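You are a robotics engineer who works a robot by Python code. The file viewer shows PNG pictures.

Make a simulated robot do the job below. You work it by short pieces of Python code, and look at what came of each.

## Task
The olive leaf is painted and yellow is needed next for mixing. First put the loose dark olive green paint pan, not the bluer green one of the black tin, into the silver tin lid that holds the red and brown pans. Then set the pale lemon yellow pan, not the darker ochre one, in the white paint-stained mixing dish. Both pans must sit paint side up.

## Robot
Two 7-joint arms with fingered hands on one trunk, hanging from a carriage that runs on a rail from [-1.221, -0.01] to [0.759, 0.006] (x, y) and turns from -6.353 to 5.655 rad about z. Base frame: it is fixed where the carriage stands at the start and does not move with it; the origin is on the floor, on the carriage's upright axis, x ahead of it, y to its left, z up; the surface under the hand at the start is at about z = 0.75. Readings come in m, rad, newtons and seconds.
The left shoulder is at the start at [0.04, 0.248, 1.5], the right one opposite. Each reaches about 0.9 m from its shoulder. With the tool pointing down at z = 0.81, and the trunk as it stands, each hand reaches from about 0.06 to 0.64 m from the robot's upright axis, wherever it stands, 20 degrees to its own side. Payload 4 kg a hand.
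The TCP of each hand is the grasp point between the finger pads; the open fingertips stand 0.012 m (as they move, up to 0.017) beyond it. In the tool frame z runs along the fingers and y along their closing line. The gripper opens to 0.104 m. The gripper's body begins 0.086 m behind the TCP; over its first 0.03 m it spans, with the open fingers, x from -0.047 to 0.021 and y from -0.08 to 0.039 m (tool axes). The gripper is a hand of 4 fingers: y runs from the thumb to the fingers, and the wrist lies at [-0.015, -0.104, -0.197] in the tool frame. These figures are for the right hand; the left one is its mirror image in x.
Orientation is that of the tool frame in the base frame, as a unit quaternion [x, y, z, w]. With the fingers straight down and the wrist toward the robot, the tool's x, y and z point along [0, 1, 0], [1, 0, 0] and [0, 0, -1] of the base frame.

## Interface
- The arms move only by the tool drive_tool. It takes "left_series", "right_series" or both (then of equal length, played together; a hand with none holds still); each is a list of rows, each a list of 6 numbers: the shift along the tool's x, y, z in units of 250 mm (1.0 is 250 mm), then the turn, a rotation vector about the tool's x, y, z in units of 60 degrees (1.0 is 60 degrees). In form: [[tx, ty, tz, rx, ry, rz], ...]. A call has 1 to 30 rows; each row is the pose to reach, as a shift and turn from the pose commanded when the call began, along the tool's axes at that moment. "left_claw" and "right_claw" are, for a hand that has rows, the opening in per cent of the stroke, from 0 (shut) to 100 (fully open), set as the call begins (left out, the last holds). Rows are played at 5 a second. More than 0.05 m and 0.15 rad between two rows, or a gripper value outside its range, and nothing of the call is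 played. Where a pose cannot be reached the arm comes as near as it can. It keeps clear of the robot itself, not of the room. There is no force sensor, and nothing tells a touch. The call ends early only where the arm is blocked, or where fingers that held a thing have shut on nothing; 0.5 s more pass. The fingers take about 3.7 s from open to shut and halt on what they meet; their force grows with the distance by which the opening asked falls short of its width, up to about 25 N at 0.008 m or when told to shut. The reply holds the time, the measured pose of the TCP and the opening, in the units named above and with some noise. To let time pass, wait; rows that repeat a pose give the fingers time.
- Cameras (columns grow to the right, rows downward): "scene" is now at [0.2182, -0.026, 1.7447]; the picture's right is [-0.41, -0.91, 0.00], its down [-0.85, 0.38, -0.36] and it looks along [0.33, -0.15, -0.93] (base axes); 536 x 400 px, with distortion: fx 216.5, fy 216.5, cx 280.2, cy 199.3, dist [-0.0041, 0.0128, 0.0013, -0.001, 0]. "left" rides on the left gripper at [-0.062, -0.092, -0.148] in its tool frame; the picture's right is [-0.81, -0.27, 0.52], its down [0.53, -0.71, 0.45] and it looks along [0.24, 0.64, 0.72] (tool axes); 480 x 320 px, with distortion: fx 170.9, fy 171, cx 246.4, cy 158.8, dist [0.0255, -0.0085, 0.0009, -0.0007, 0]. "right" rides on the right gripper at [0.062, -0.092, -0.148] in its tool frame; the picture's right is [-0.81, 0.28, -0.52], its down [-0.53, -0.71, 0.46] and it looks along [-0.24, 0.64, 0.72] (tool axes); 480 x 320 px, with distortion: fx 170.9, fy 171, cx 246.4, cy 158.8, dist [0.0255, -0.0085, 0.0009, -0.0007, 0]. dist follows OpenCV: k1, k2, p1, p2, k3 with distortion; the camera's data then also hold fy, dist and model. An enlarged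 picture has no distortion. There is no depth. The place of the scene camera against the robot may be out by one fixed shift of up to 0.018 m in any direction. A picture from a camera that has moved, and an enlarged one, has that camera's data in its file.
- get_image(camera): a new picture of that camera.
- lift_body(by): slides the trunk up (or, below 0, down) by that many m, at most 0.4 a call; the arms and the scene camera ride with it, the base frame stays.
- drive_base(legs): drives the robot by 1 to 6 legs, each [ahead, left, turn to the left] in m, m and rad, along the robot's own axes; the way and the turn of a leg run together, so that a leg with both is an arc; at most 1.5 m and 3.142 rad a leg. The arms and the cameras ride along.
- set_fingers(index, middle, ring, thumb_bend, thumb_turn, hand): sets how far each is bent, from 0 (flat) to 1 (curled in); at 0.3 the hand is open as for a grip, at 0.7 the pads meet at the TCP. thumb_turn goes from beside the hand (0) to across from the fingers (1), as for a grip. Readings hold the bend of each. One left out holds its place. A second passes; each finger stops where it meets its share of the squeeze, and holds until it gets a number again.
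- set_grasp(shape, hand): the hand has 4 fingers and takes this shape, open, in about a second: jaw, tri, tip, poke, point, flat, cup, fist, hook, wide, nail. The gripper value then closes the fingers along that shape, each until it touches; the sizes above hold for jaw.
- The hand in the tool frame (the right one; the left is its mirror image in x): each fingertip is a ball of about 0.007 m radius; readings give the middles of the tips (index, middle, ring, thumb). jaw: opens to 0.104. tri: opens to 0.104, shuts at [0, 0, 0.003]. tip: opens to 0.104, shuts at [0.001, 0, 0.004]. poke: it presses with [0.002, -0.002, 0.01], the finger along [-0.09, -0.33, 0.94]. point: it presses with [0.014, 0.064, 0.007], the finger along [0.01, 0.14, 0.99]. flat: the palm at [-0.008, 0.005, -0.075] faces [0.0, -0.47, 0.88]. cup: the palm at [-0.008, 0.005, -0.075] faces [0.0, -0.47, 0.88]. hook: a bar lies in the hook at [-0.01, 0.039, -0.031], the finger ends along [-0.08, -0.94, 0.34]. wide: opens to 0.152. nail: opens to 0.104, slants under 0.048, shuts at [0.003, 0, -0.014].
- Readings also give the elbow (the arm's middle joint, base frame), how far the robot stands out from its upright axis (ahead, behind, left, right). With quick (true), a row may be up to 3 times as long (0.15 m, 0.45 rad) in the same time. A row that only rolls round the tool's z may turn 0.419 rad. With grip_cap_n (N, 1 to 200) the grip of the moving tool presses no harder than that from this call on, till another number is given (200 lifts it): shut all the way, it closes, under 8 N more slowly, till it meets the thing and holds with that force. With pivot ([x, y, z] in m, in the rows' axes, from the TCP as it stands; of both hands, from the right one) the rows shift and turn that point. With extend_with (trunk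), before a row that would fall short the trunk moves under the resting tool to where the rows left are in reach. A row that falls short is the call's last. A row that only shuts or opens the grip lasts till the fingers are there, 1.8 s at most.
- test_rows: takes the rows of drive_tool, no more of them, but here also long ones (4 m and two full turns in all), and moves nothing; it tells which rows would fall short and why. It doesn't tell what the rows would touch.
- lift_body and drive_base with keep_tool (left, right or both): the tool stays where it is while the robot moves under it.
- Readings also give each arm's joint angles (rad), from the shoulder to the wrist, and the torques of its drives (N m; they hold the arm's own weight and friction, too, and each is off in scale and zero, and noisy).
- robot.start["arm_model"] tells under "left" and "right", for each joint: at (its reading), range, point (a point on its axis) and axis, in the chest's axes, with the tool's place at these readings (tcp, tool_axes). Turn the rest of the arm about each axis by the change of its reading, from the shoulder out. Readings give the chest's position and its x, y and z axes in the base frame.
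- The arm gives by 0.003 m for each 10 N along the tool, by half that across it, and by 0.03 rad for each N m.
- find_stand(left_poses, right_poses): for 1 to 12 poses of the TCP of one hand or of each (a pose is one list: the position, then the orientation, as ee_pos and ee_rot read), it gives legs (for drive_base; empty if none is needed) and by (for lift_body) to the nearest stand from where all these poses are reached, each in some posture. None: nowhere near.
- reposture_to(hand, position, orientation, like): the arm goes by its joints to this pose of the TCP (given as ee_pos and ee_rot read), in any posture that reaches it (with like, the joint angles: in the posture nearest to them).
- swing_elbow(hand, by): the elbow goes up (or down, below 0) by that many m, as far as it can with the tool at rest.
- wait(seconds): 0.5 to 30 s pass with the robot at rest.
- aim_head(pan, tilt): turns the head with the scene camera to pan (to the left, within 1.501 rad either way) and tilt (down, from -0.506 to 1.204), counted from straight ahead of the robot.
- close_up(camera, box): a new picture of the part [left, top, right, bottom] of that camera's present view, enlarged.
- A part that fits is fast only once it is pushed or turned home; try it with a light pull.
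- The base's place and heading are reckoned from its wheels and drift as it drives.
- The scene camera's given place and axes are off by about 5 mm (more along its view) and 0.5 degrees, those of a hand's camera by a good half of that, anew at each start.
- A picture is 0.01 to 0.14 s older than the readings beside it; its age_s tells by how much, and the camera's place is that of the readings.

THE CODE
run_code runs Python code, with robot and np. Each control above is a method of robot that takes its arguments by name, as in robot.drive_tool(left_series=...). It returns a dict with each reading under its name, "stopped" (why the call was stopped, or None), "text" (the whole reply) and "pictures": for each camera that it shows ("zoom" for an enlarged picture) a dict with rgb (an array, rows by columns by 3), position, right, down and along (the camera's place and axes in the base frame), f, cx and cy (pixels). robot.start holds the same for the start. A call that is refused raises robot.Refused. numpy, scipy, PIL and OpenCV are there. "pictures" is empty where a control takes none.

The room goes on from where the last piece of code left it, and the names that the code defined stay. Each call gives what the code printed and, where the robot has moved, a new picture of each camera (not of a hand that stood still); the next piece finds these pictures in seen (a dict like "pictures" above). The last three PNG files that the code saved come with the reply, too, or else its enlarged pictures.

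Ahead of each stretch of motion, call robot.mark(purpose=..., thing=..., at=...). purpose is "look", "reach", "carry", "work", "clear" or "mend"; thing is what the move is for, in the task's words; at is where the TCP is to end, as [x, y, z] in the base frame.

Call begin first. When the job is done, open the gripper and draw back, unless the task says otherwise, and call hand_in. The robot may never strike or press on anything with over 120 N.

Request:
begin()

```text
The code runs in /workdir/runs/start0.
t: 0.0
left_ee_pos: [0.4574, -0.0517, 0.9413]
left_ee_rot: [0.707, 0.707, 0.0, 0.0]
left_gripper_width: 0.1036
left_shape: jaw
left_bend: [0.3, 0.3, 0.3, 0.3, 0.97]
left_fingertips: [[-0.0059, 0.0581, 0.0025], [0.0106, 0.059, 0.0044], [0.028, 0.0593, 0.0004], [-0.001, -0.0593, 0.0022]]
left_joint angles: [0.656, 0.192, -1.497, 1.403, 0.026, -1.213, 1.491]
left_joint torques: [14.6, -2.75, 7.13, 4.46, -0.54, 0.06, 0.1]
left_elbow: [0.2406, 0.2789, 1.2442]
right_ee_pos: [0.4069, -0.4896, 1.0315]
right_ee_rot: [0.708, 0.707, 0.0, 0.001]
right_gripper_width: 0.1038
right_shape: jaw
right_bend: [0.3, 0.3, 0.3, 0.3, 0.97]
right_fingertips: [[0.006, 0.0579, 0.0035], [-0.0115, 0.0583, 0.0044], [-0.0285, 0.059, 0.0001], [-0.0008, -0.0595, 0.0024]]
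right_joint angles: [-0.777, 1.567, -0.023, 1.852, 0.424, -0.307, 1.159]
right_joint torques: [7.07, 10.16, 7.38, 1.0, -0.09, 0.31, -0.12]
right_elbow: [0.0585, -0.5731, 1.4794]
trunk travel left (down, up): [-0.702, 0.061]
robot x, y, heading: [0.0008, -0.0028, -0.003]
stands out: [0.533, 0.094, 0.347, 0.634]
chest position: [-0.0001, -0.0001, 1.4998]
chest axes: [[1.0, 0.0, 0.0], [0.0, 1.0, 0.0], [0.0, 0.0, 1.0]]
head pan, tilt: [-0.421, 1.201]
at 0 s; pictures: scene, right, left
```

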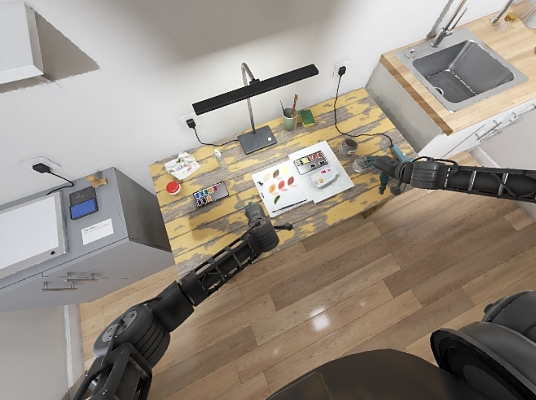

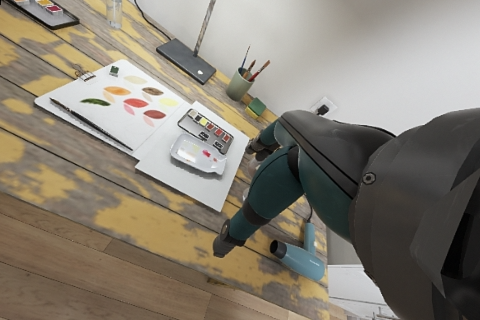

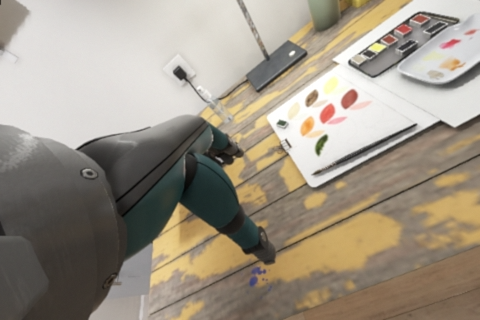

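```python
from PIL import Image
import json
def sv(r,name):
    p=r['pictures']['zoom'] if 'pictures' in r else r
    Image.fromarray(p['rgb']).save(name); return p
z1=sv(robot.close_up(camera='scene',box=[240,130,370,227]),'z1.png')
z2=sv(robot.close_up(camera='right',box=[160,95,260,185]),'z2.png')
z3=sv(robot.close_up(camera='left',box=[340,0,480,100]),'z3.png')
for z in (z1,z2,z3): print({k:(v if k!='rgb' else v.shape) for k,v in z.items()})
print(robot.start.keys())
print(robot.start['arm_model'])
```

```text
{'position': array([ 0.2182, -0.026 ,  1.7447]), 'right': array([-0.4081, -0.9129,  0.    ]), 'down': array([-0.8509,  0.3803, -0.3624]), 'along': array([ 0.3308, -0.1479, -0.932 ]), 'f': 881.2, 'cx': 166.4, 'cy': 282.7, 'age_s': 0.015, 'rgb': (396, 536, 3)}
{'position': array([ 0.314 , -0.4271,  1.1786]), 'right': array([ 0.275 , -0.8106,  0.517 ]), 'down': array([-0.713 , -0.5327, -0.4559]), 'along': array([ 0.645 , -0.2433, -0.7245]), 'f': 609.3, 'cx': 368.7, 'cy': 226.6, 'age_s': 0.02, 'rgb': (320, 480, 3)}
{'position': array([ 0.3639, -0.1127,  1.0909]), 'right': array([-0.2757, -0.8101, -0.5174]), 'down': array([-0.7135,  0.5332, -0.4546]), 'along': array([ 0.6441,  0.2437, -0.725 ]), 'f': 543.0, 'cx': -277.4, 'cy': 504.3, 'age_s': 0.025, 'rgb': (320, 480, 3)}
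dict_keys(['stopped', 'text', 't', 'left_ee_pos', 'left_ee_rot', 'left_gripper_width', 'left_shape', 'left_bend', 'left_fingertips', 'left_joint angles', 'left_joint torques', 'left_elbow', 'right_ee_pos', 'right_ee_rot', 'right_gripper_width', 'right_shape', 'right_bend', 'right_fingertips', 'right_joint angles', 'right_joint torques', 'right_elbow', 'trunk travel left (down, up)', 'robot x, y, heading', 'stands out', 'chest position', 'chest axes', 'head pan, tilt', 'pictures', 'arm_model'])
{'left': {'at': [0.65642, 0.19234, -1.49802, 1.40394, 0.02635, -1.21388, 1.49016], 'range': [[-1.15192, 2.96706], [-0.40143, 2.56563], [-2.56563, 2.56563], [0.03491, 2.51327], [-2.86234, 2.86234], [-2.00713, 2.00713], [-3.00197, 3.00197]], 'point': [[0.04, 0.1765, 0.0], [0.04, 0.2483, 0.0], [0.0983, 0.2669, -0.0757], [0.2397, 0.2802, -0.2556], [0.2875, 0.1859, -0.305], [0.3523, -0.0372, -0.361], [0.3853, -0.0372, -0.4049]], 'axis': [[0.0, -1.0, 0.0], [0.7922, 0.0, 0.6103], [-0.599, -0.1911, 0.7776], [-0.7816, -0.0714, -0.6197], [-0.271, 0.9337, 0.2343], [-0.7962, -0.0806, -0.5997], [-0.6016, -0.0007, 0.7988]], 'slides': [False, False, False, False, False, False, False], 'tcp': [0.4567, -0.0521, -0.5582], 'tool_axes': [[-0.0005, 1.0, 0.0006], [1.0, 0.0005, -0.0003], [-0.0003, 0.0006, -1.0]]}, 'right': {'at': [-0.77702, 1.56661, -0.02304, 1.85179, 0.42499, -0.30683, 1.15942], 'range': [[-1.15192, 2.96706], [-0.40143, 2.56563], [-2.56563, 2.56563], [0.03491, 2.51327], [-2.86234, 2.86234], [-2.00713, 2.00713], [-3.00197, 3.00197]], 'point': [[0.04, -0.1765, 0.0], [0.04, -0.2483, 0.0], [0.0397, -0.3456, -0.0003], [0.0605, -0.5727, -0.023], [0.1417, -0.5711, -0.1067], [0.3019, -0.5048, -0.2712], [0.335, -0.5048, -0.3152]], 'axis': [[0.0, -1.0, 0.0], [-0.713, 0.0, 0.7012], [-0.0029, -1.0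, -0.0029], [0.7175, -0.0041, 0.6966], [0.6701, 0.2774, -0.6885], [0.7321, -0.3998, 0.5514], [0.6018, 0.0006, -0.7986]], 'slides': [False, False, False, False, False, False, False], 'tcp': [0.4063, -0.4897, -0.4685], 'tool_axes': [[-0.0004, 1.0, 0.0004], [1.0, 0.0004, 0.0], [0.0, 0.0004, -1.0]]}}
at 0 s; pictures: z1.png, z2.png, z3.png
```

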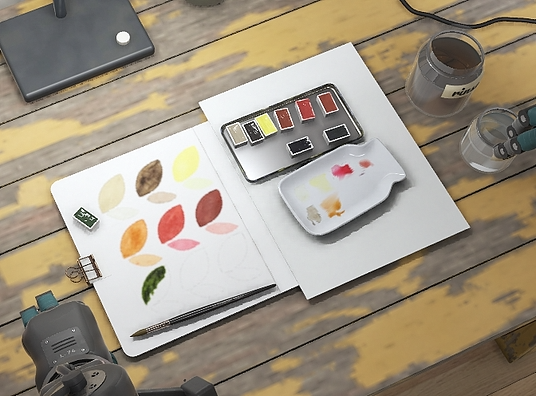

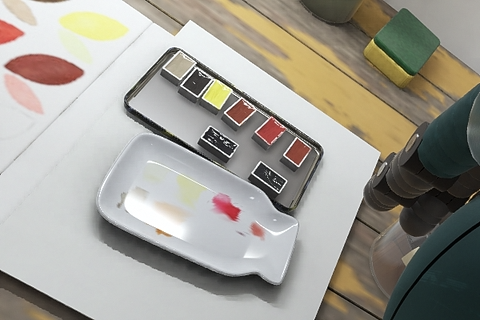

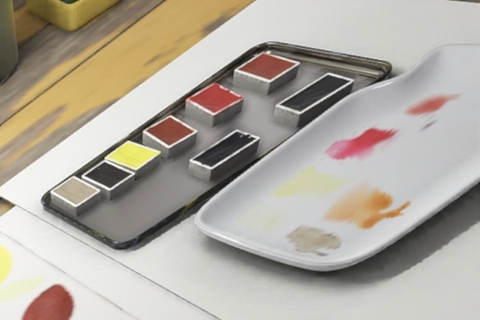

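```python
def zoom(cam,box,name=None,scale=2):
    p=robot.close_up(camera=cam,box=box)['pictures']['zoom']
    if name:
        im=Image.fromarray(p['rgb']); im.resize((im.width*scale,im.height*scale),Image.LANCZOS).save(name)
    print({k:(v if k!='rgb' else v.shape) for k,v in p.items()})
    return p
a1=zoom('scene',[160,150,240,210],'a1.png')
a2=zoom('scene',[288,144,338,181],'a2.png')
a3=zoom('scene',[240,165,290,202],'a3.png')
```

```text
{'position': array([ 0.2182, -0.026 ,  1.7447]), 'right': array([-0.4081, -0.9129,  0.    ]), 'down': array([-0.8509,  0.3803, -0.3624]), 'along': array([ 0.3308, -0.1479, -0.932 ]), 'f': 1426.5, 'cx': 795.6, 'cy': 325.2, 'age_s': 0.015, 'rgb': (396, 536, 3)}
{'position': array([ 0.2182, -0.026 ,  1.7447]), 'right': array([-0.4081, -0.9129,  0.    ]), 'down': array([-0.8509,  0.3803, -0.3624]), 'along': array([ 0.3308, -0.1479, -0.932 ]), 'f': 2310.5, 'cx': -83.0, 'cy': 591.2, 'age_s': 0.015, 'rgb': (396, 536, 3)}
{'position': array([ 0.2182, -0.026 ,  1.7447]), 'right': array([-0.4081, -0.9129,  0.    ]), 'down': array([-0.8509,  0.3803, -0.3624]), 'along': array([ 0.3308, -0.1479, -0.932 ]), 'f': 2315.6, 'cx': 430.5, 'cy': 366.7, 'age_s': 0.015, 'rgb': (396, 536, 3)}
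at 0 s; pictures: a1.png, a2.png, a3.png
```

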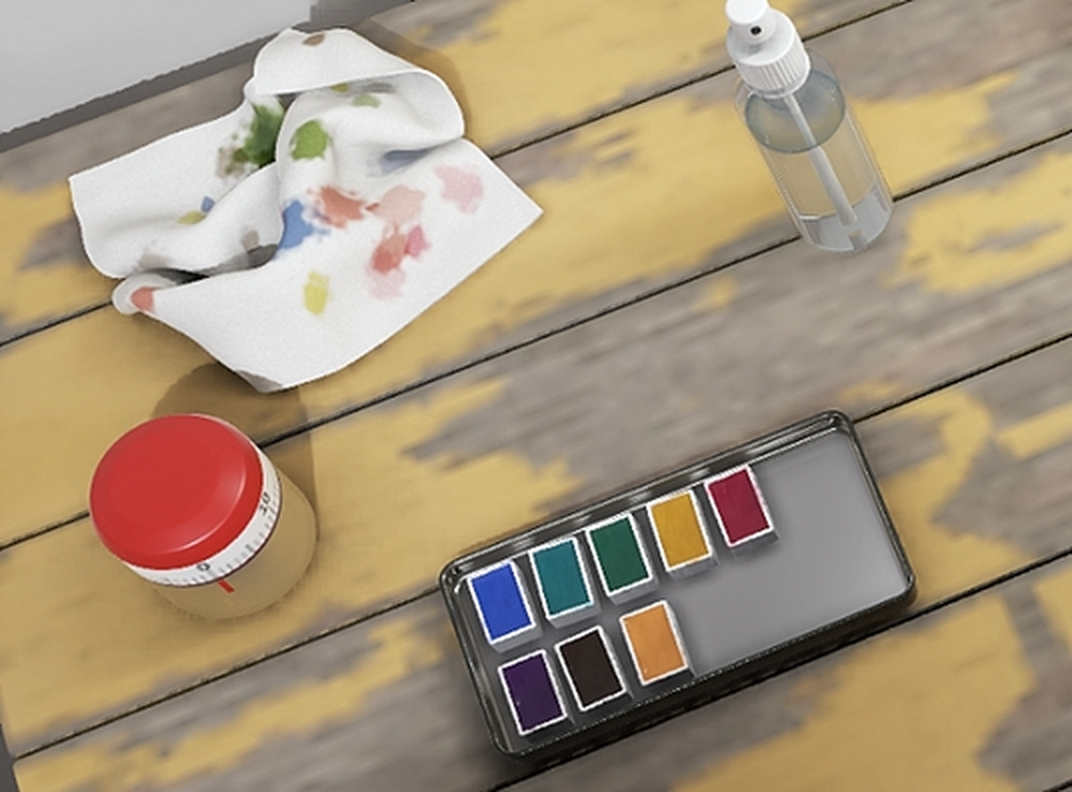

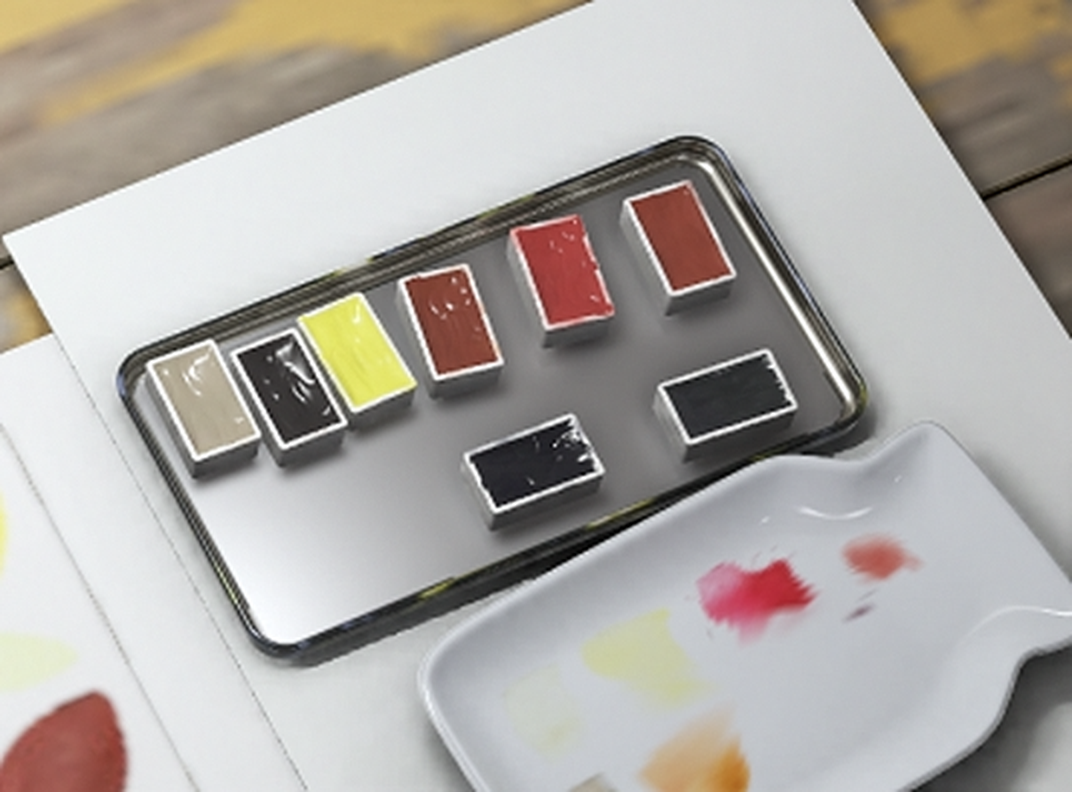

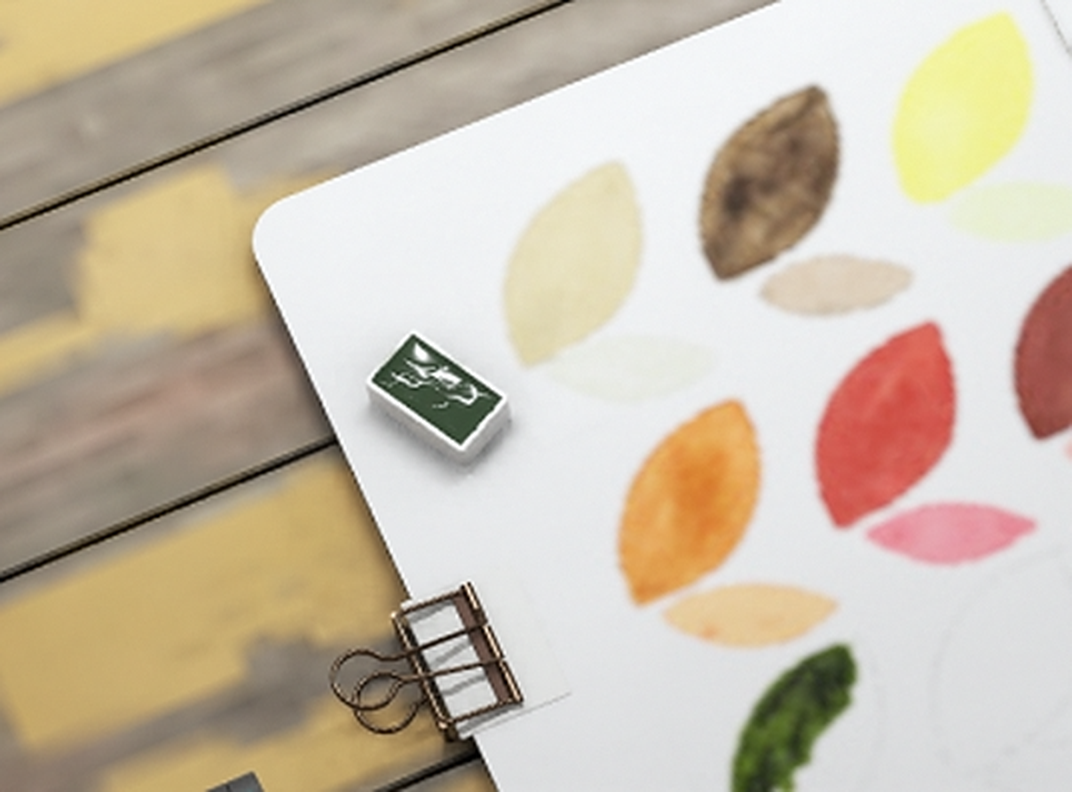

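```python
b1=zoom('left',[262,110,307,140],'b1.png')
b2=zoom('right',[94,56,139,86],'b2.png')
b3=zoom('left',[342,25,417,75],'b3.png')
```

```text
{'position': array([ 0.3639, -0.1127,  1.0909]), 'right': array([-0.2757, -0.8101, -0.5174]), 'down': array([-0.7135,  0.5332, -0.4546]), 'along': array([ 0.6441,  0.2437, -0.725 ]), 'f': 1827.9, 'cx': -167.1, 'cy': 521.0, 'age_s': 0.025, 'rgb': (320, 480, 3)}
{'position': array([ 0.314 , -0.4271,  1.1786]), 'right': array([ 0.275 , -0.8106,  0.517 ]), 'down': array([-0.713 , -0.5327, -0.4559]), 'along': array([ 0.645 , -0.2433, -0.7245]), 'f': 1838.0, 'cx': 1614.4, 'cy': 1090.9, 'age_s': 0.02, 'rgb': (320, 480, 3)}
{'position': array([ 0.3639, -0.1127,  1.0909]), 'right': array([-0.2757, -0.8101, -0.5174]), 'down': array([-0.7135,  0.5332, -0.4546]), 'along': array([ 0.6441,  0.2437, -0.725 ]), 'f': 1107.7, 'cx': -610.7, 'cy': 855.5, 'age_s': 0.025, 'rgb': (320, 480, 3)}
at 0 s; pictures: b1.png, b2.png, b3.png
```

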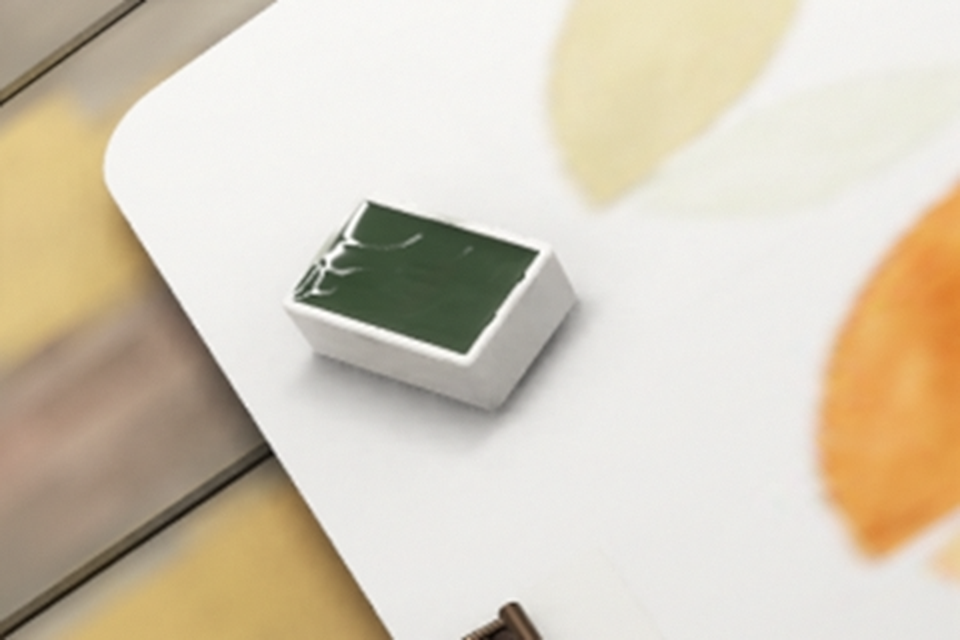

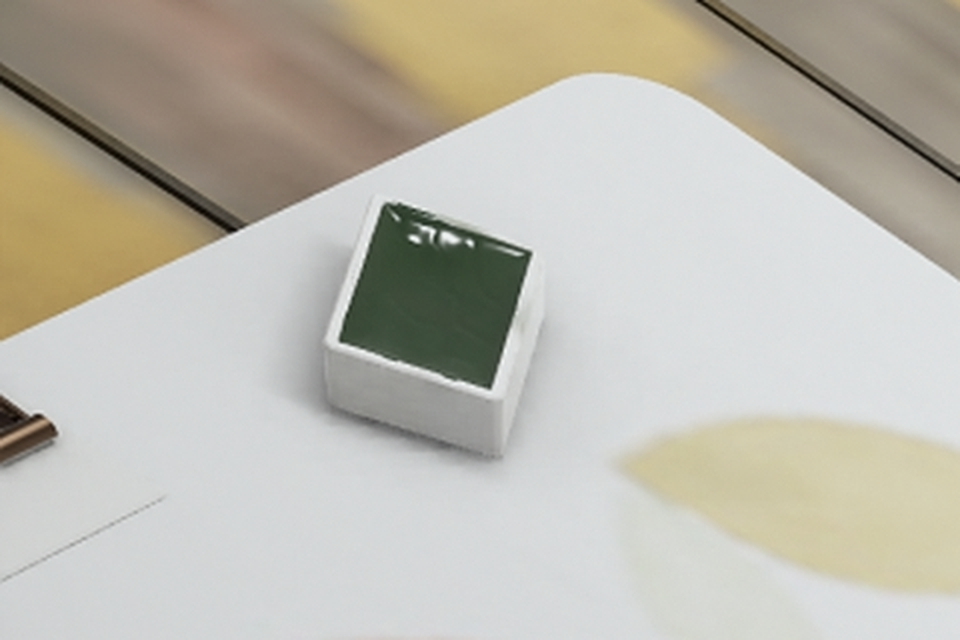

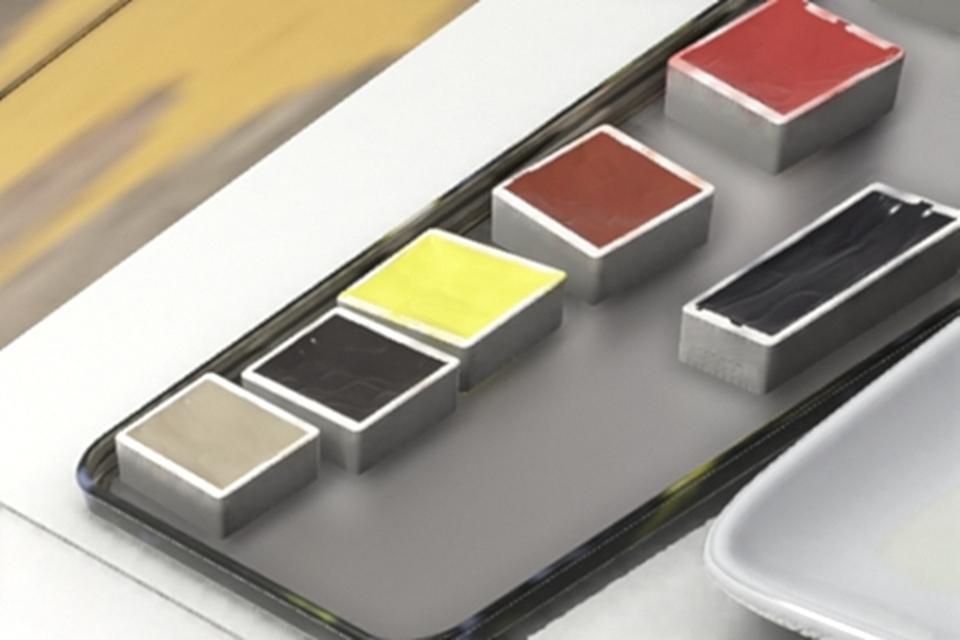

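```python
b4=zoom('right',[172,102,238,146],'b4.png')
b5=zoom('scene',[296,158,350,198],'b5.png')
b6=zoom('left',[380,5,480,95],'b6.png')
```

```text
{'position': array([ 0.314 , -0.4271,  1.1786]), 'right': array([ 0.275 , -0.8106,  0.517 ]), 'down': array([-0.713 , -0.5327, -0.4559]), 'along': array([ 0.645 , -0.2433, -0.7245]), 'f': 1245.8, 'cx': 539.9, 'cy': 412.9, 'age_s': 0.02, 'rgb': (320, 480, 3)}
{'position': array([ 0.2182, -0.026 ,  1.7447]), 'right': array([-0.4081, -0.9129,  0.    ]), 'down': array([-0.8509,  0.3803, -0.3624]), 'along': array([ 0.3308, -0.1479, -0.932 ]), 'f': 2136.7, 'cx': -155.1, 'cy': 408.4, 'age_s': 0.015, 'rgb': (396, 536, 3)}
{'position': array([ 0.3639, -0.1127,  1.0909]), 'right': array([-0.2757, -0.8101, -0.5174]), 'down': array([-0.7135,  0.5332, -0.4546]), 'along': array([ 0.6441,  0.2437, -0.725 ]), 'f': 603.8, 'cx': -386.5, 'cy': 542.3, 'age_s': 0.025, 'rgb': (320, 480, 3)}
at 0 s; pictures: b4.png, b5.png, b6.png
```

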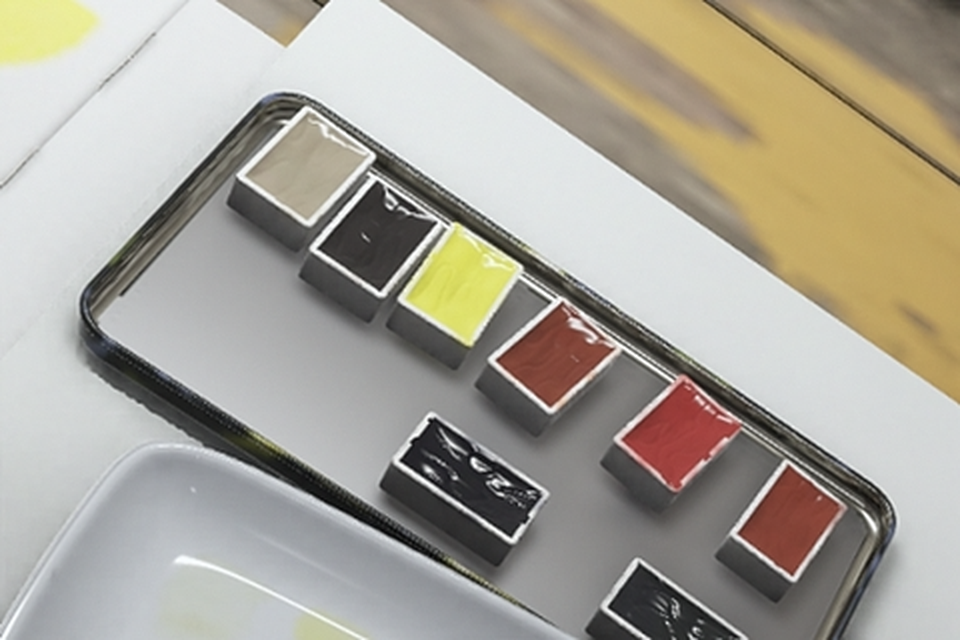

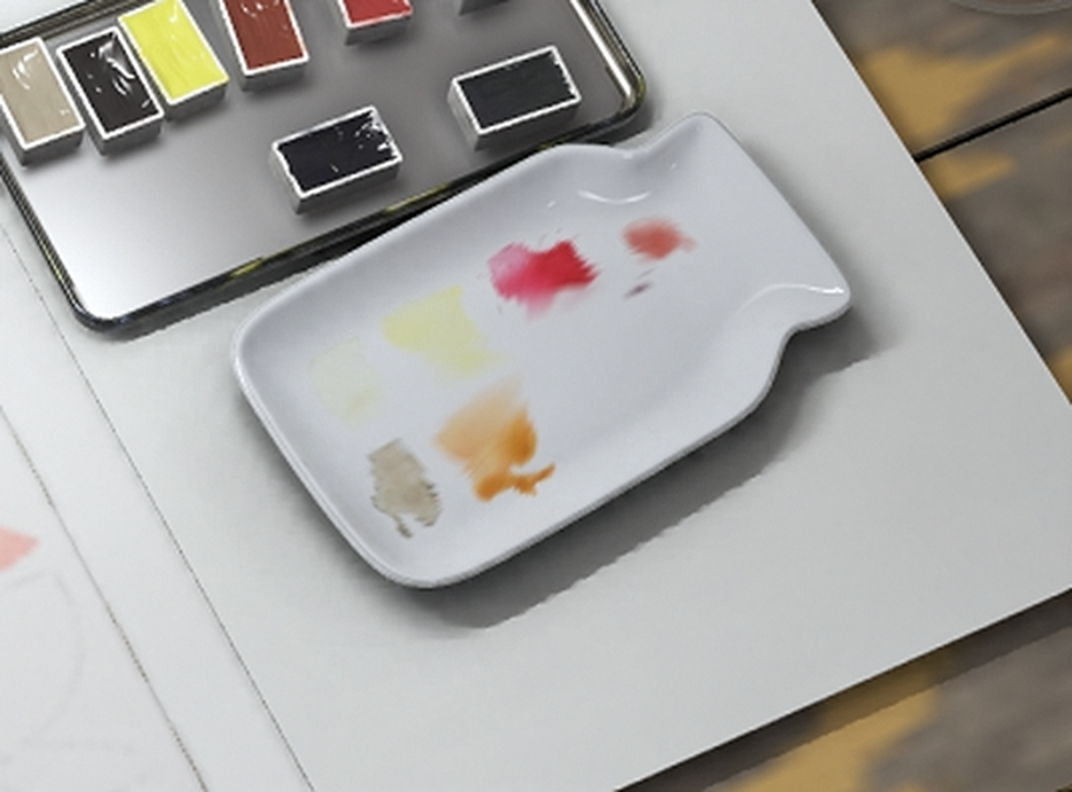

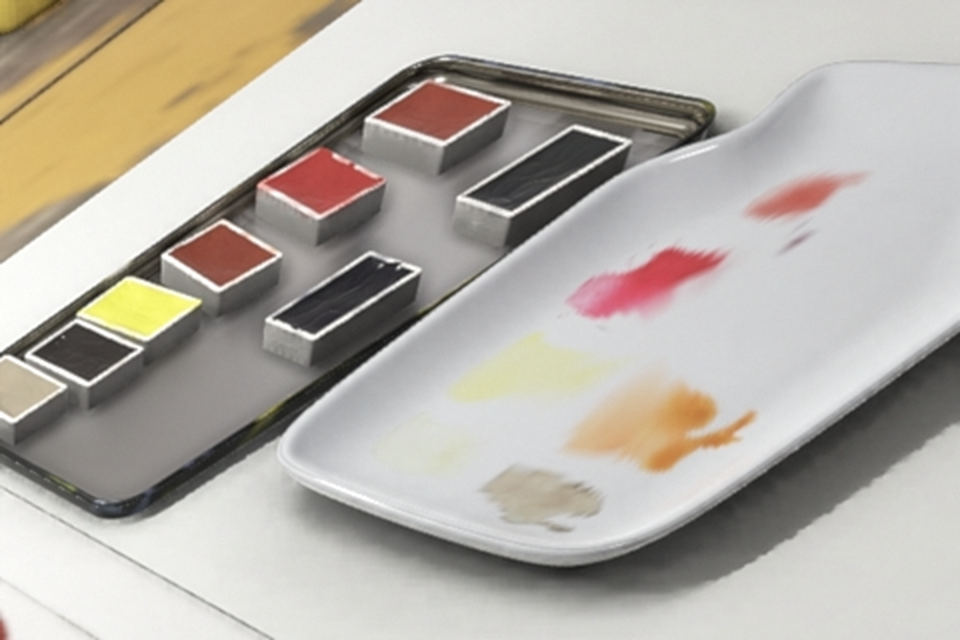

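```python
np.set_printoptions(precision=4,suppress=True)
def ray(p,u,v,s=2):
    u=(u+.5)/s-.5; v=(v+.5)/s-.5
    d=p['along']+p['right']*(u-p['cx'])/p['f']+p['down']*(v-p['cy'])/p['f']
    return np.array(p['position']),d/np.linalg.norm(d)
def tri(obs,s=2):
    A=np.zeros((3,3));b=np.zeros(3);R=[ray(*o,s=s) for o in obs]
    for o,d in R:
        M=np.eye(3)-np.outer(d,d);A+=M;b+=M@o
    x=np.linalg.solve(A,b)
    return x,np.array([np.linalg.norm(np.cross(x-o,d)) for o,d in R])
def onz(p,u,v,z,s=2):
    o,d=ray(p,u,v,s);return o+d*(z-o[2])/d[2]
def proj(p,X,s=2):
    r=np.array(X)-p['position'];z=r@p['along']
    return np.array([(p['cx']+p['f']*(r@p['right'])/z+.5)*s-.5,(p['cy']+p['f']*(r@p['down'])/z+.5)*s-.5])
# green top corners: (scene),(left),(right)
G=[((413,331),(364,194),(543,249)),((509,398),(552,247),(503,400)),((462,452),(471,365),(325,345)),((366,382),(284,305),(377,194))]
for s_,l,r in G:
    print('G',*tri([(b1,*l),(b2,*r)]),*tri([(a3,*s_),(b1,*l),(b2,*r)]))
print('bottom',tri([(b1,578,301),(b2,502,458)]),tri([(b1,495,411),(b2,328,402)]))
Y=[((297,320),(337,299),(455,222)),((360,292),(433,229),(523,268)),((416,385),(567,274),(470,347)),((354,413),(466,347),(397,300))]
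for s_,l,r in Y:
    print('Y',*tri([(b3,*l),(b4,*r)]),*tri([(a2,*s_),(b3,*l),(b4,*r)]))
print('bottom',tri([(b3,562,322),(b4,457,370)]),tri([(b3,467,392),(b4,387,324)]))
```

```text
G [ 0.7031 -0.1282  0.769 ] [0.0001 0.0001] [ 0.7016 -0.1277  0.7693] [0.0023 0.001  0.0013]
G [ 0.678  -0.1421  0.7685] [0.0002 0.0002] [ 0.6766 -0.1416  0.7687] [0.0022 0.0011 0.0012]
G [ 0.6688 -0.127   0.7692] [0.0001 0.0001] [ 0.6679 -0.1263  0.769 ] [0.002  0.0011 0.001 ]
G [ 0.695  -0.113   0.7689] [0.0001 0.0001] [ 0.6937 -0.1126  0.7691] [0.002  0.001  0.0012]
bottom (array([ 0.678 , -0.1417,  0.7587]), array([0.0001, 0.0001])) (array([ 0.6691, -0.1266,  0.76  ]), array([0.0001, 0.0001]))
Y [ 0.7242 -0.3782  0.772 ] [0.0006 0.0006] [ 0.724  -0.3772  0.7718] [0.0018 0.0012 0.001 ]
Y [ 0.7239 -0.3954  0.7726] [0.0007 0.0007] [ 0.7243 -0.3946  0.772 ] [0.0018 0.0013 0.001 ]
Y [ 0.6951 -0.3963  0.7725] [0.0007 0.0007] [ 0.6954 -0.3954  0.772 ] [0.0018 0.0013 0.001 ]
Y [ 0.6947 -0.3787  0.7724] [0.0006 0.0006] [ 0.6947 -0.3779  0.7721] [0.0016 0.0011 0.0009]
bottom (array([ 0.6955, -0.3963,  0.7636]), array([0.0006, 0.0006])) (array([ 0.6949, -0.3792,  0.7636]), array([0.0002, 0.0002]))
at 0 s; pictures: none, as the robot has not moved
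```

```python
import cv2
def ortho(p,z,x0,x1,y0,y1,res=0.00025):
    xs=np.arange(x1,x0,-res);ys=np.arange(y1,y0,-res)
    Yy,Xx=np.meshgrid(ys,xs);P=np.stack([Xx,Yy,np.full_like(Xx,z)],-1)-p['position']
    d=P@p['along'];u=p['cx']+p['f']*(P@p['right'])/d;v=p['cy']+p['f']*(P@p['down'])/d
    return cv2.remap(p['rgb'],u.astype('f4'),v.astype('f4'),cv2.INTER_CUBIC)
def grid(im,x0,x1,y0,y1,res=0.00025,step=0.01):
    im=im.copy();ov=im.copy()
    for x in np.arange(np.ceil(x0/step)*step,x1,step):
        r=int(round((x1-x)/res));cv2.line(ov,(0,r),(im.shape[1],r),(0,120,255),1);cv2.putText(im,'%.2f'%x,(2,r-2),0,0.4,(255,0,0),1);cv2.putText(ov,'%.2f'%x,(2,r-2),0,0.4,(255,0,0),1)
    for y in np.arange(np.ceil(y0/step)*step,y1,step):
        c=int(round((y1-y)/res));cv2.line(ov,(c,0),(c,im.shape[0]),(0,120,255),1);cv2.putText(im,'%.2f'%y,(c-16,12),0,0.33,(255,0,0),1);cv2.putText(ov,'%.2f'%y,(c-16,12),0,0.33,(255,0,0),1)
    return cv2.addWeighted(im,.7,ov,.3,0)
B=(0.54,0.78,-0.55,-0.29)
Image.fromarray(grid(ortho(z1,0.771,*B),*B)).save('o1.png')
Image.fromarray(grid(ortho(z2,0.7723,*B),*B)).save('o2.png')
print('lid corners',tri([(b3,84,470),(b4,283,93),(a2,122,365)]),tri([(b6,110,505),(b4,84,312),(a2,275,652)]),tri([(b6,445,56),(b4,893,515),(a2,705,138)]))
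print('dish stains',tri([(b5,578,241),(b6,672,249)]),tri([(b5,553,466),(b6,752,412)]),tri([(b5,408,534),(b6,566,529)]),tri([(b5,398,440),(b6,513,465)]),tri([(b5,636,290),(b6,797,243)]))
print('dish rim',tri([(b5,235,355),(b6,283,452),(z2,2*140,2*134)]),tri([(b5,420,584),(b6,580,556),(z2,2*98,2*205)]))
w=zoom('scene',[180,50,420,230],'w.png')
```

```text
lid corners (array([ 0.7308, -0.3331,  0.7683]), array([0.001 , 0.0004, 0.0012])) (array([ 0.6476, -0.3325,  0.7687]), array([0.0018, 0.0012, 0.0022])) (array([ 0.728 , -0.4937,  0.7701]), array([0.0023, 0.0011, 0.003 ]))
dish stains (array([ 0.6172, -0.4558,  0.7683]), array([0.0001, 0.0001])) (array([ 0.5613, -0.4182,  0.7715]), array([0.0004, 0.0004])) (array([ 0.5592, -0.3756,  0.7725]), array([0.0003, 0.0003])) (array([ 0.5837, -0.3857,  0.7718]), array([0.0003, 0.0003])) (array([ 0.5964, -0.4617,  0.7714]), array([0.0009, 0.0009]))
dish rim (array([ 0.6207, -0.3587,  0.7784]), array([0.0022, 0.0016, 0.0012])) (array([ 0.5469, -0.3689,  0.7773]), array([0.0028, 0.0018, 0.0015]))
{'position': array([ 0.2182, -0.026 ,  1.7447]), 'right': array([-0.4081, -0.9129,  0.    ]), 'down': array([-0.8509,  0.3803, -0.3624]), 'along': array([ 0.3308, -0.1479, -0.932 ]), 'f': 475.1, 'cx': 224.1, 'cy': 328.1, 'age_s': 0.015, 'rgb': (396, 536, 3)}
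at 0 s; pictures: o1.png, o2.png, w.png
```

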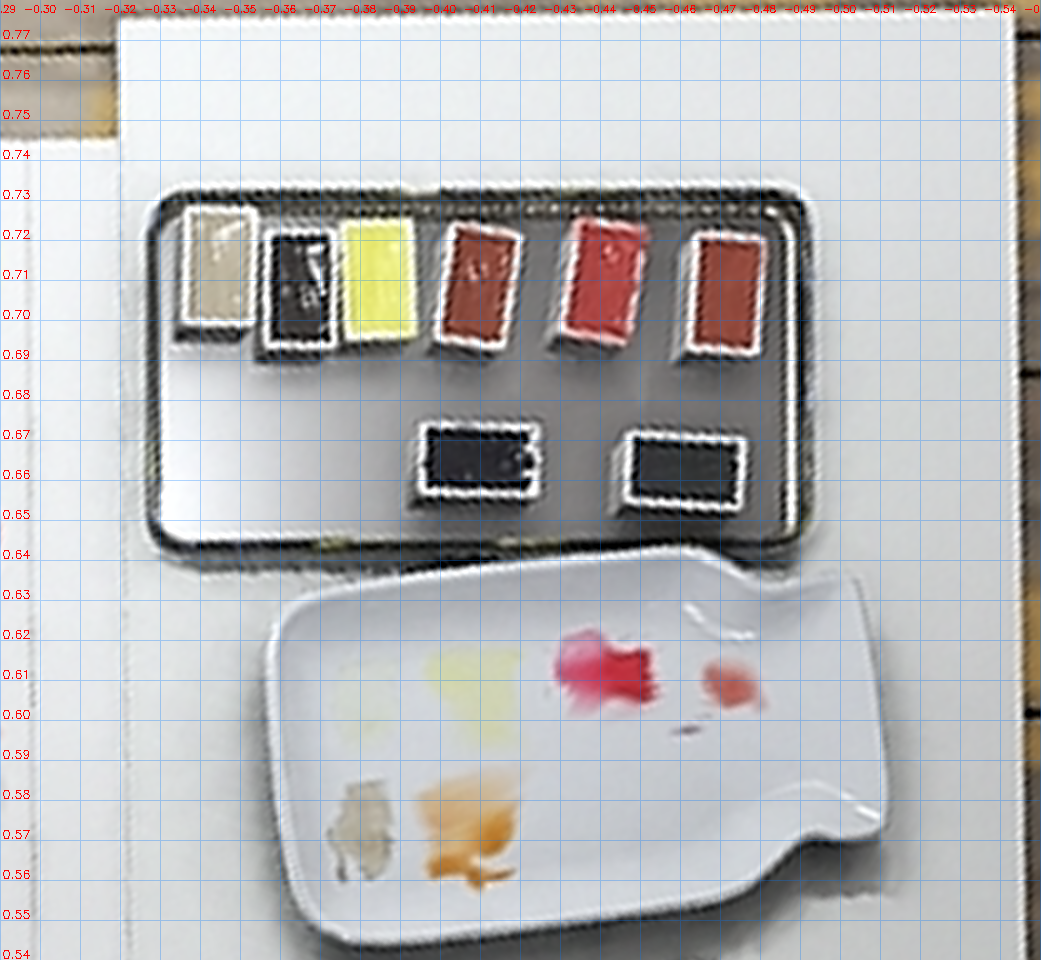

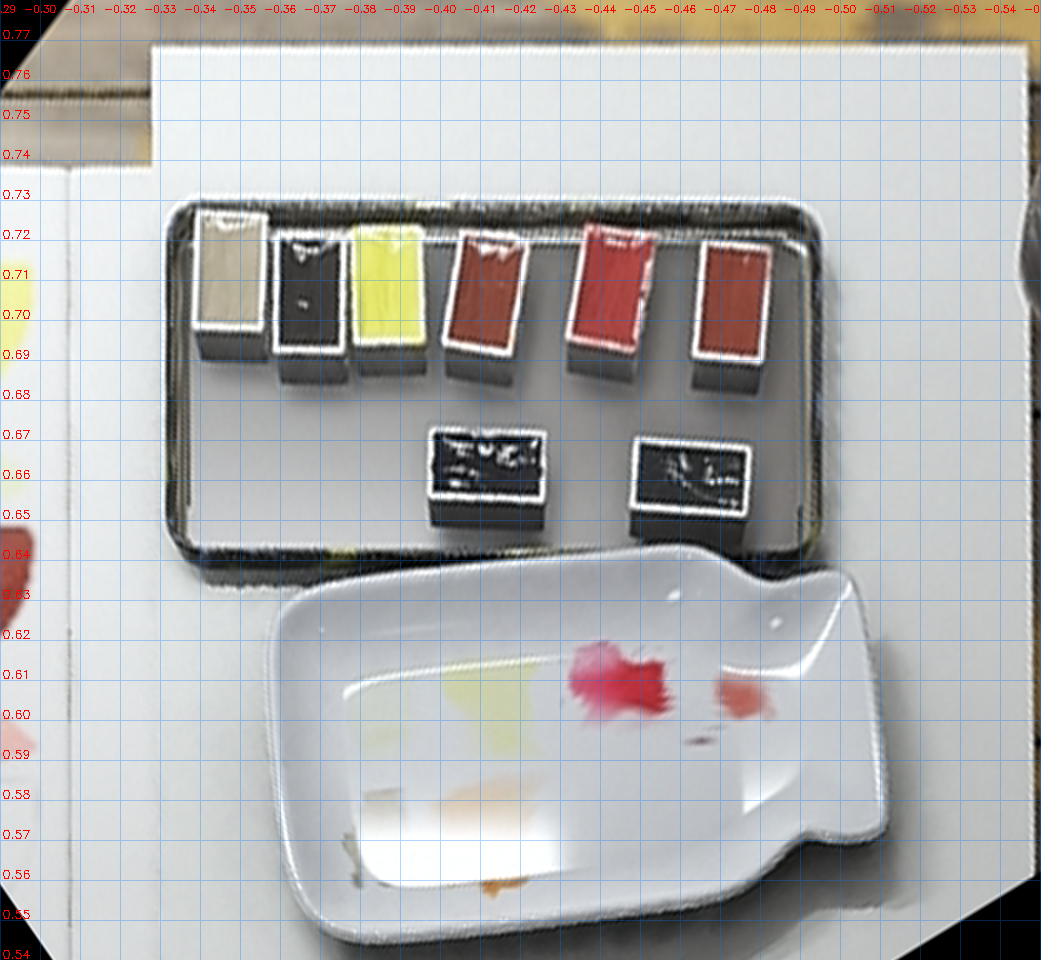

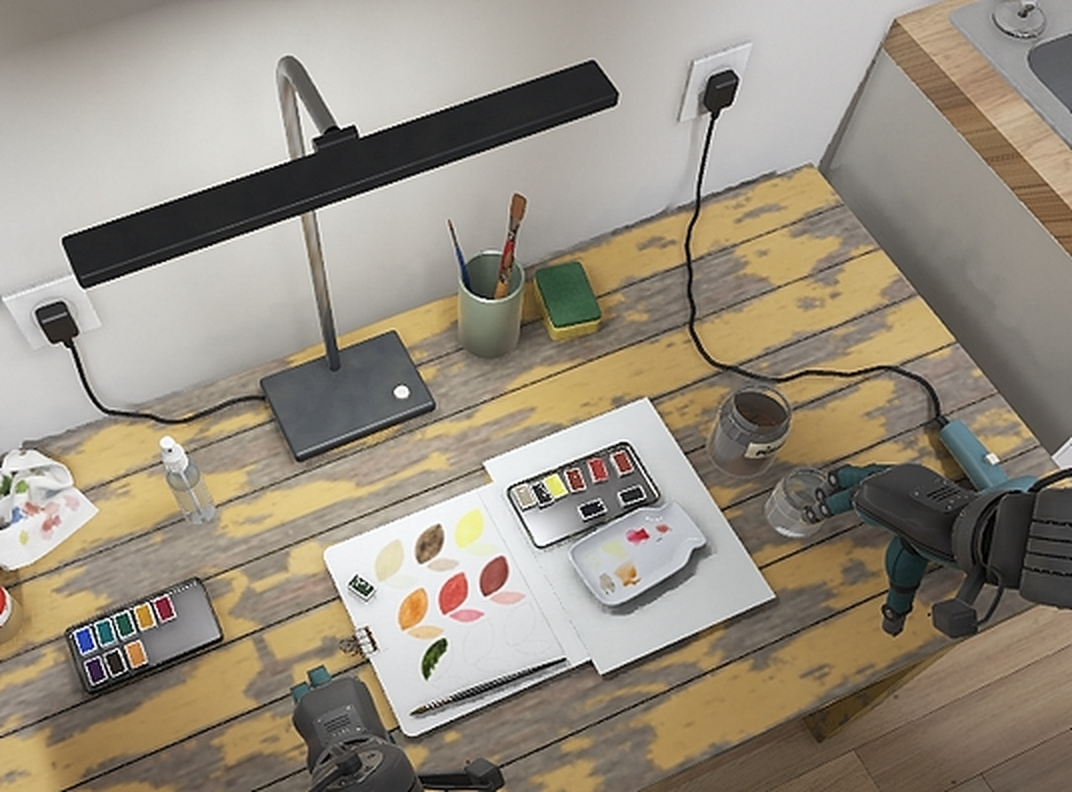

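```python
f1=zoom('right',[230,120,305,170],'f1.png')
f2=zoom('right',[195,215,270,265],'f2.png')
f3=zoom('scene',[345,145,415,200],'f3.png')
```

```text
{'position': array([ 0.314 , -0.4271,  1.1786]), 'right': array([ 0.275 , -0.8106,  0.517 ]), 'down': array([-0.713 , -0.5327, -0.4559]), 'along': array([ 0.645 , -0.2433, -0.7245]), 'f': 1095.0, 'cx': 105.3, 'cy': 248.1, 'age_s': 0.02, 'rgb': (320, 480, 3)}
{'position': array([ 0.314 , -0.4271,  1.1786]), 'right': array([ 0.275 , -0.8106,  0.517 ]), 'down': array([-0.713 , -0.5327, -0.4559]), 'along': array([ 0.645 , -0.2433, -0.7245]), 'f': 1099.1, 'cx': 328.5, 'cy': -357.5, 'age_s': 0.02, 'rgb': (320, 480, 3)}
{'position': array([ 0.2182, -0.026 ,  1.7447]), 'right': array([-0.4081, -0.9129,  0.    ]), 'down': array([-0.8509,  0.3803, -0.3624]), 'along': array([ 0.3308, -0.1479, -0.932 ]), 'f': 1552.9, 'cx': -448.8, 'cy': 390.8, 'age_s': 0.015, 'rgb': (396, 536, 3)}
at 0 s; pictures: f1.png, f2.png, f3.png
```

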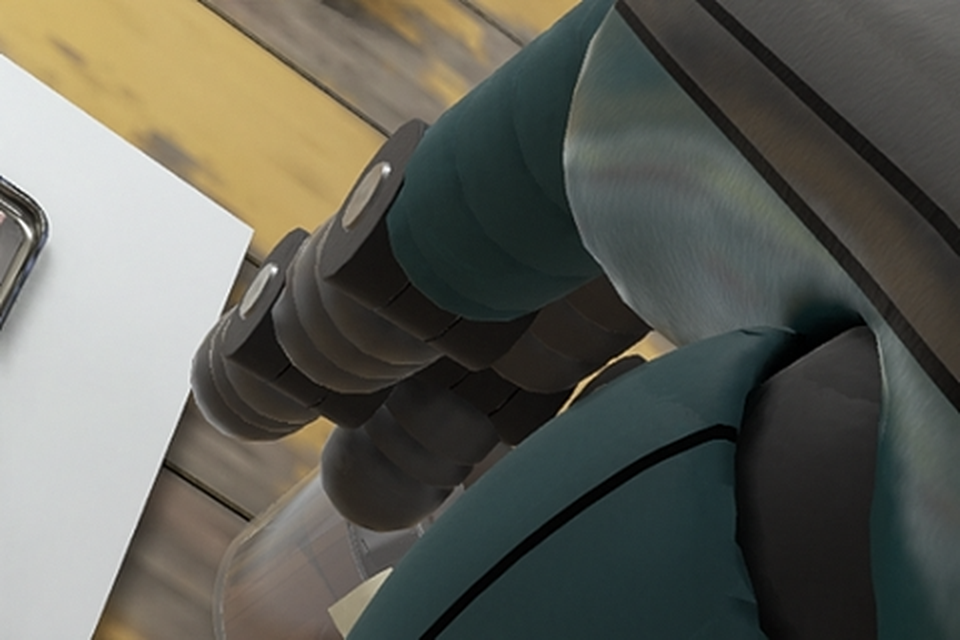

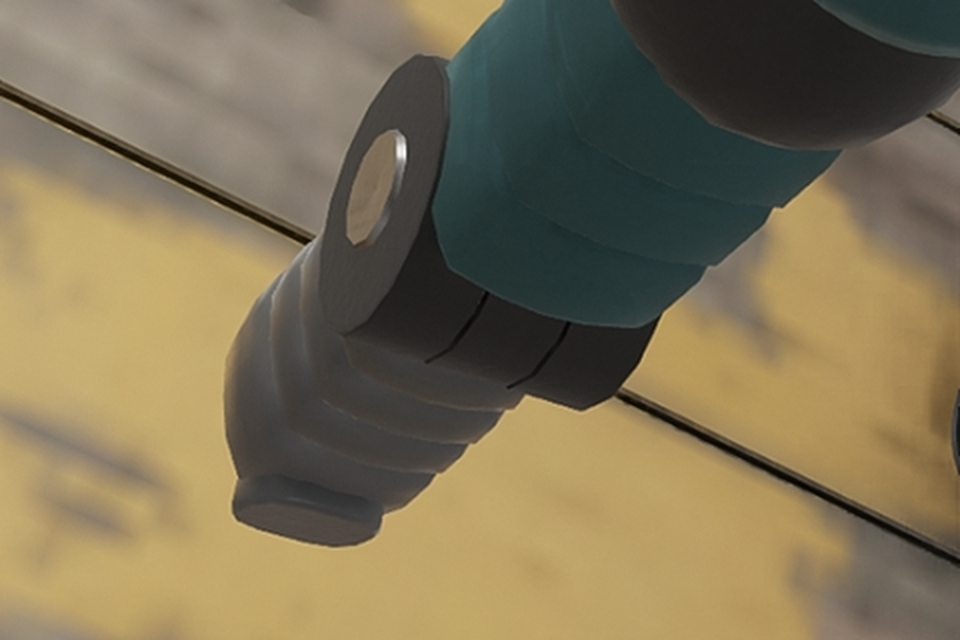

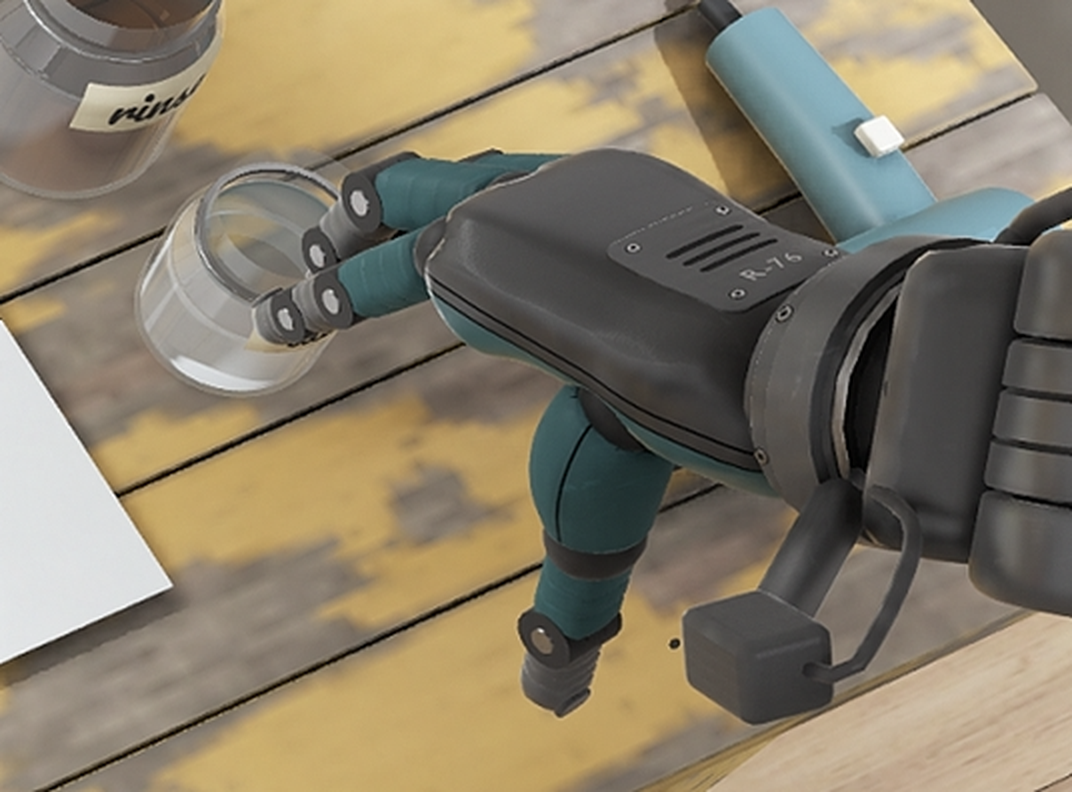

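```python
g1=zoom('left',[346,40,391,70],'g1.png')
g2=zoom('right',[182,104,222,131],'g2.png')
g3=zoom('scene',[291,152,319,173],'g3.png')
```

```text
{'position': array([ 0.3639, -0.1127,  1.0909]), 'right': array([-0.2757, -0.8101, -0.5174]), 'down': array([-0.7135,  0.5332, -0.4546]), 'along': array([ 0.6441,  0.2437, -0.725 ]), 'f': 1838.0, 'cx': -1056.3, 'cy': 1262.3, 'age_s': 0.025, 'rgb': (320, 480, 3)}
{'position': array([ 0.314 , -0.4271,  1.1786]), 'right': array([ 0.275 , -0.8106,  0.517 ]), 'down': array([-0.713 , -0.5327, -0.4559]), 'along': array([ 0.645 , -0.2433, -0.7245]), 'f': 2027.4, 'cx': 764.5, 'cy': 648.6, 'age_s': 0.02, 'rgb': (320, 480, 3)}
{'position': array([ 0.2182, -0.026 ,  1.7447]), 'right': array([-0.4081, -0.9129,  0.    ]), 'down': array([-0.8509,  0.3803, -0.3624]), 'along': array([ 0.3308, -0.1479, -0.932 ]), 'f': 3391.2, 'cx': -121.3, 'cy': 774.5, 'age_s': 0.015, 'rgb': (396, 536, 3)}
at 0 s; pictures: g1.png, g2.png, g3.png
```

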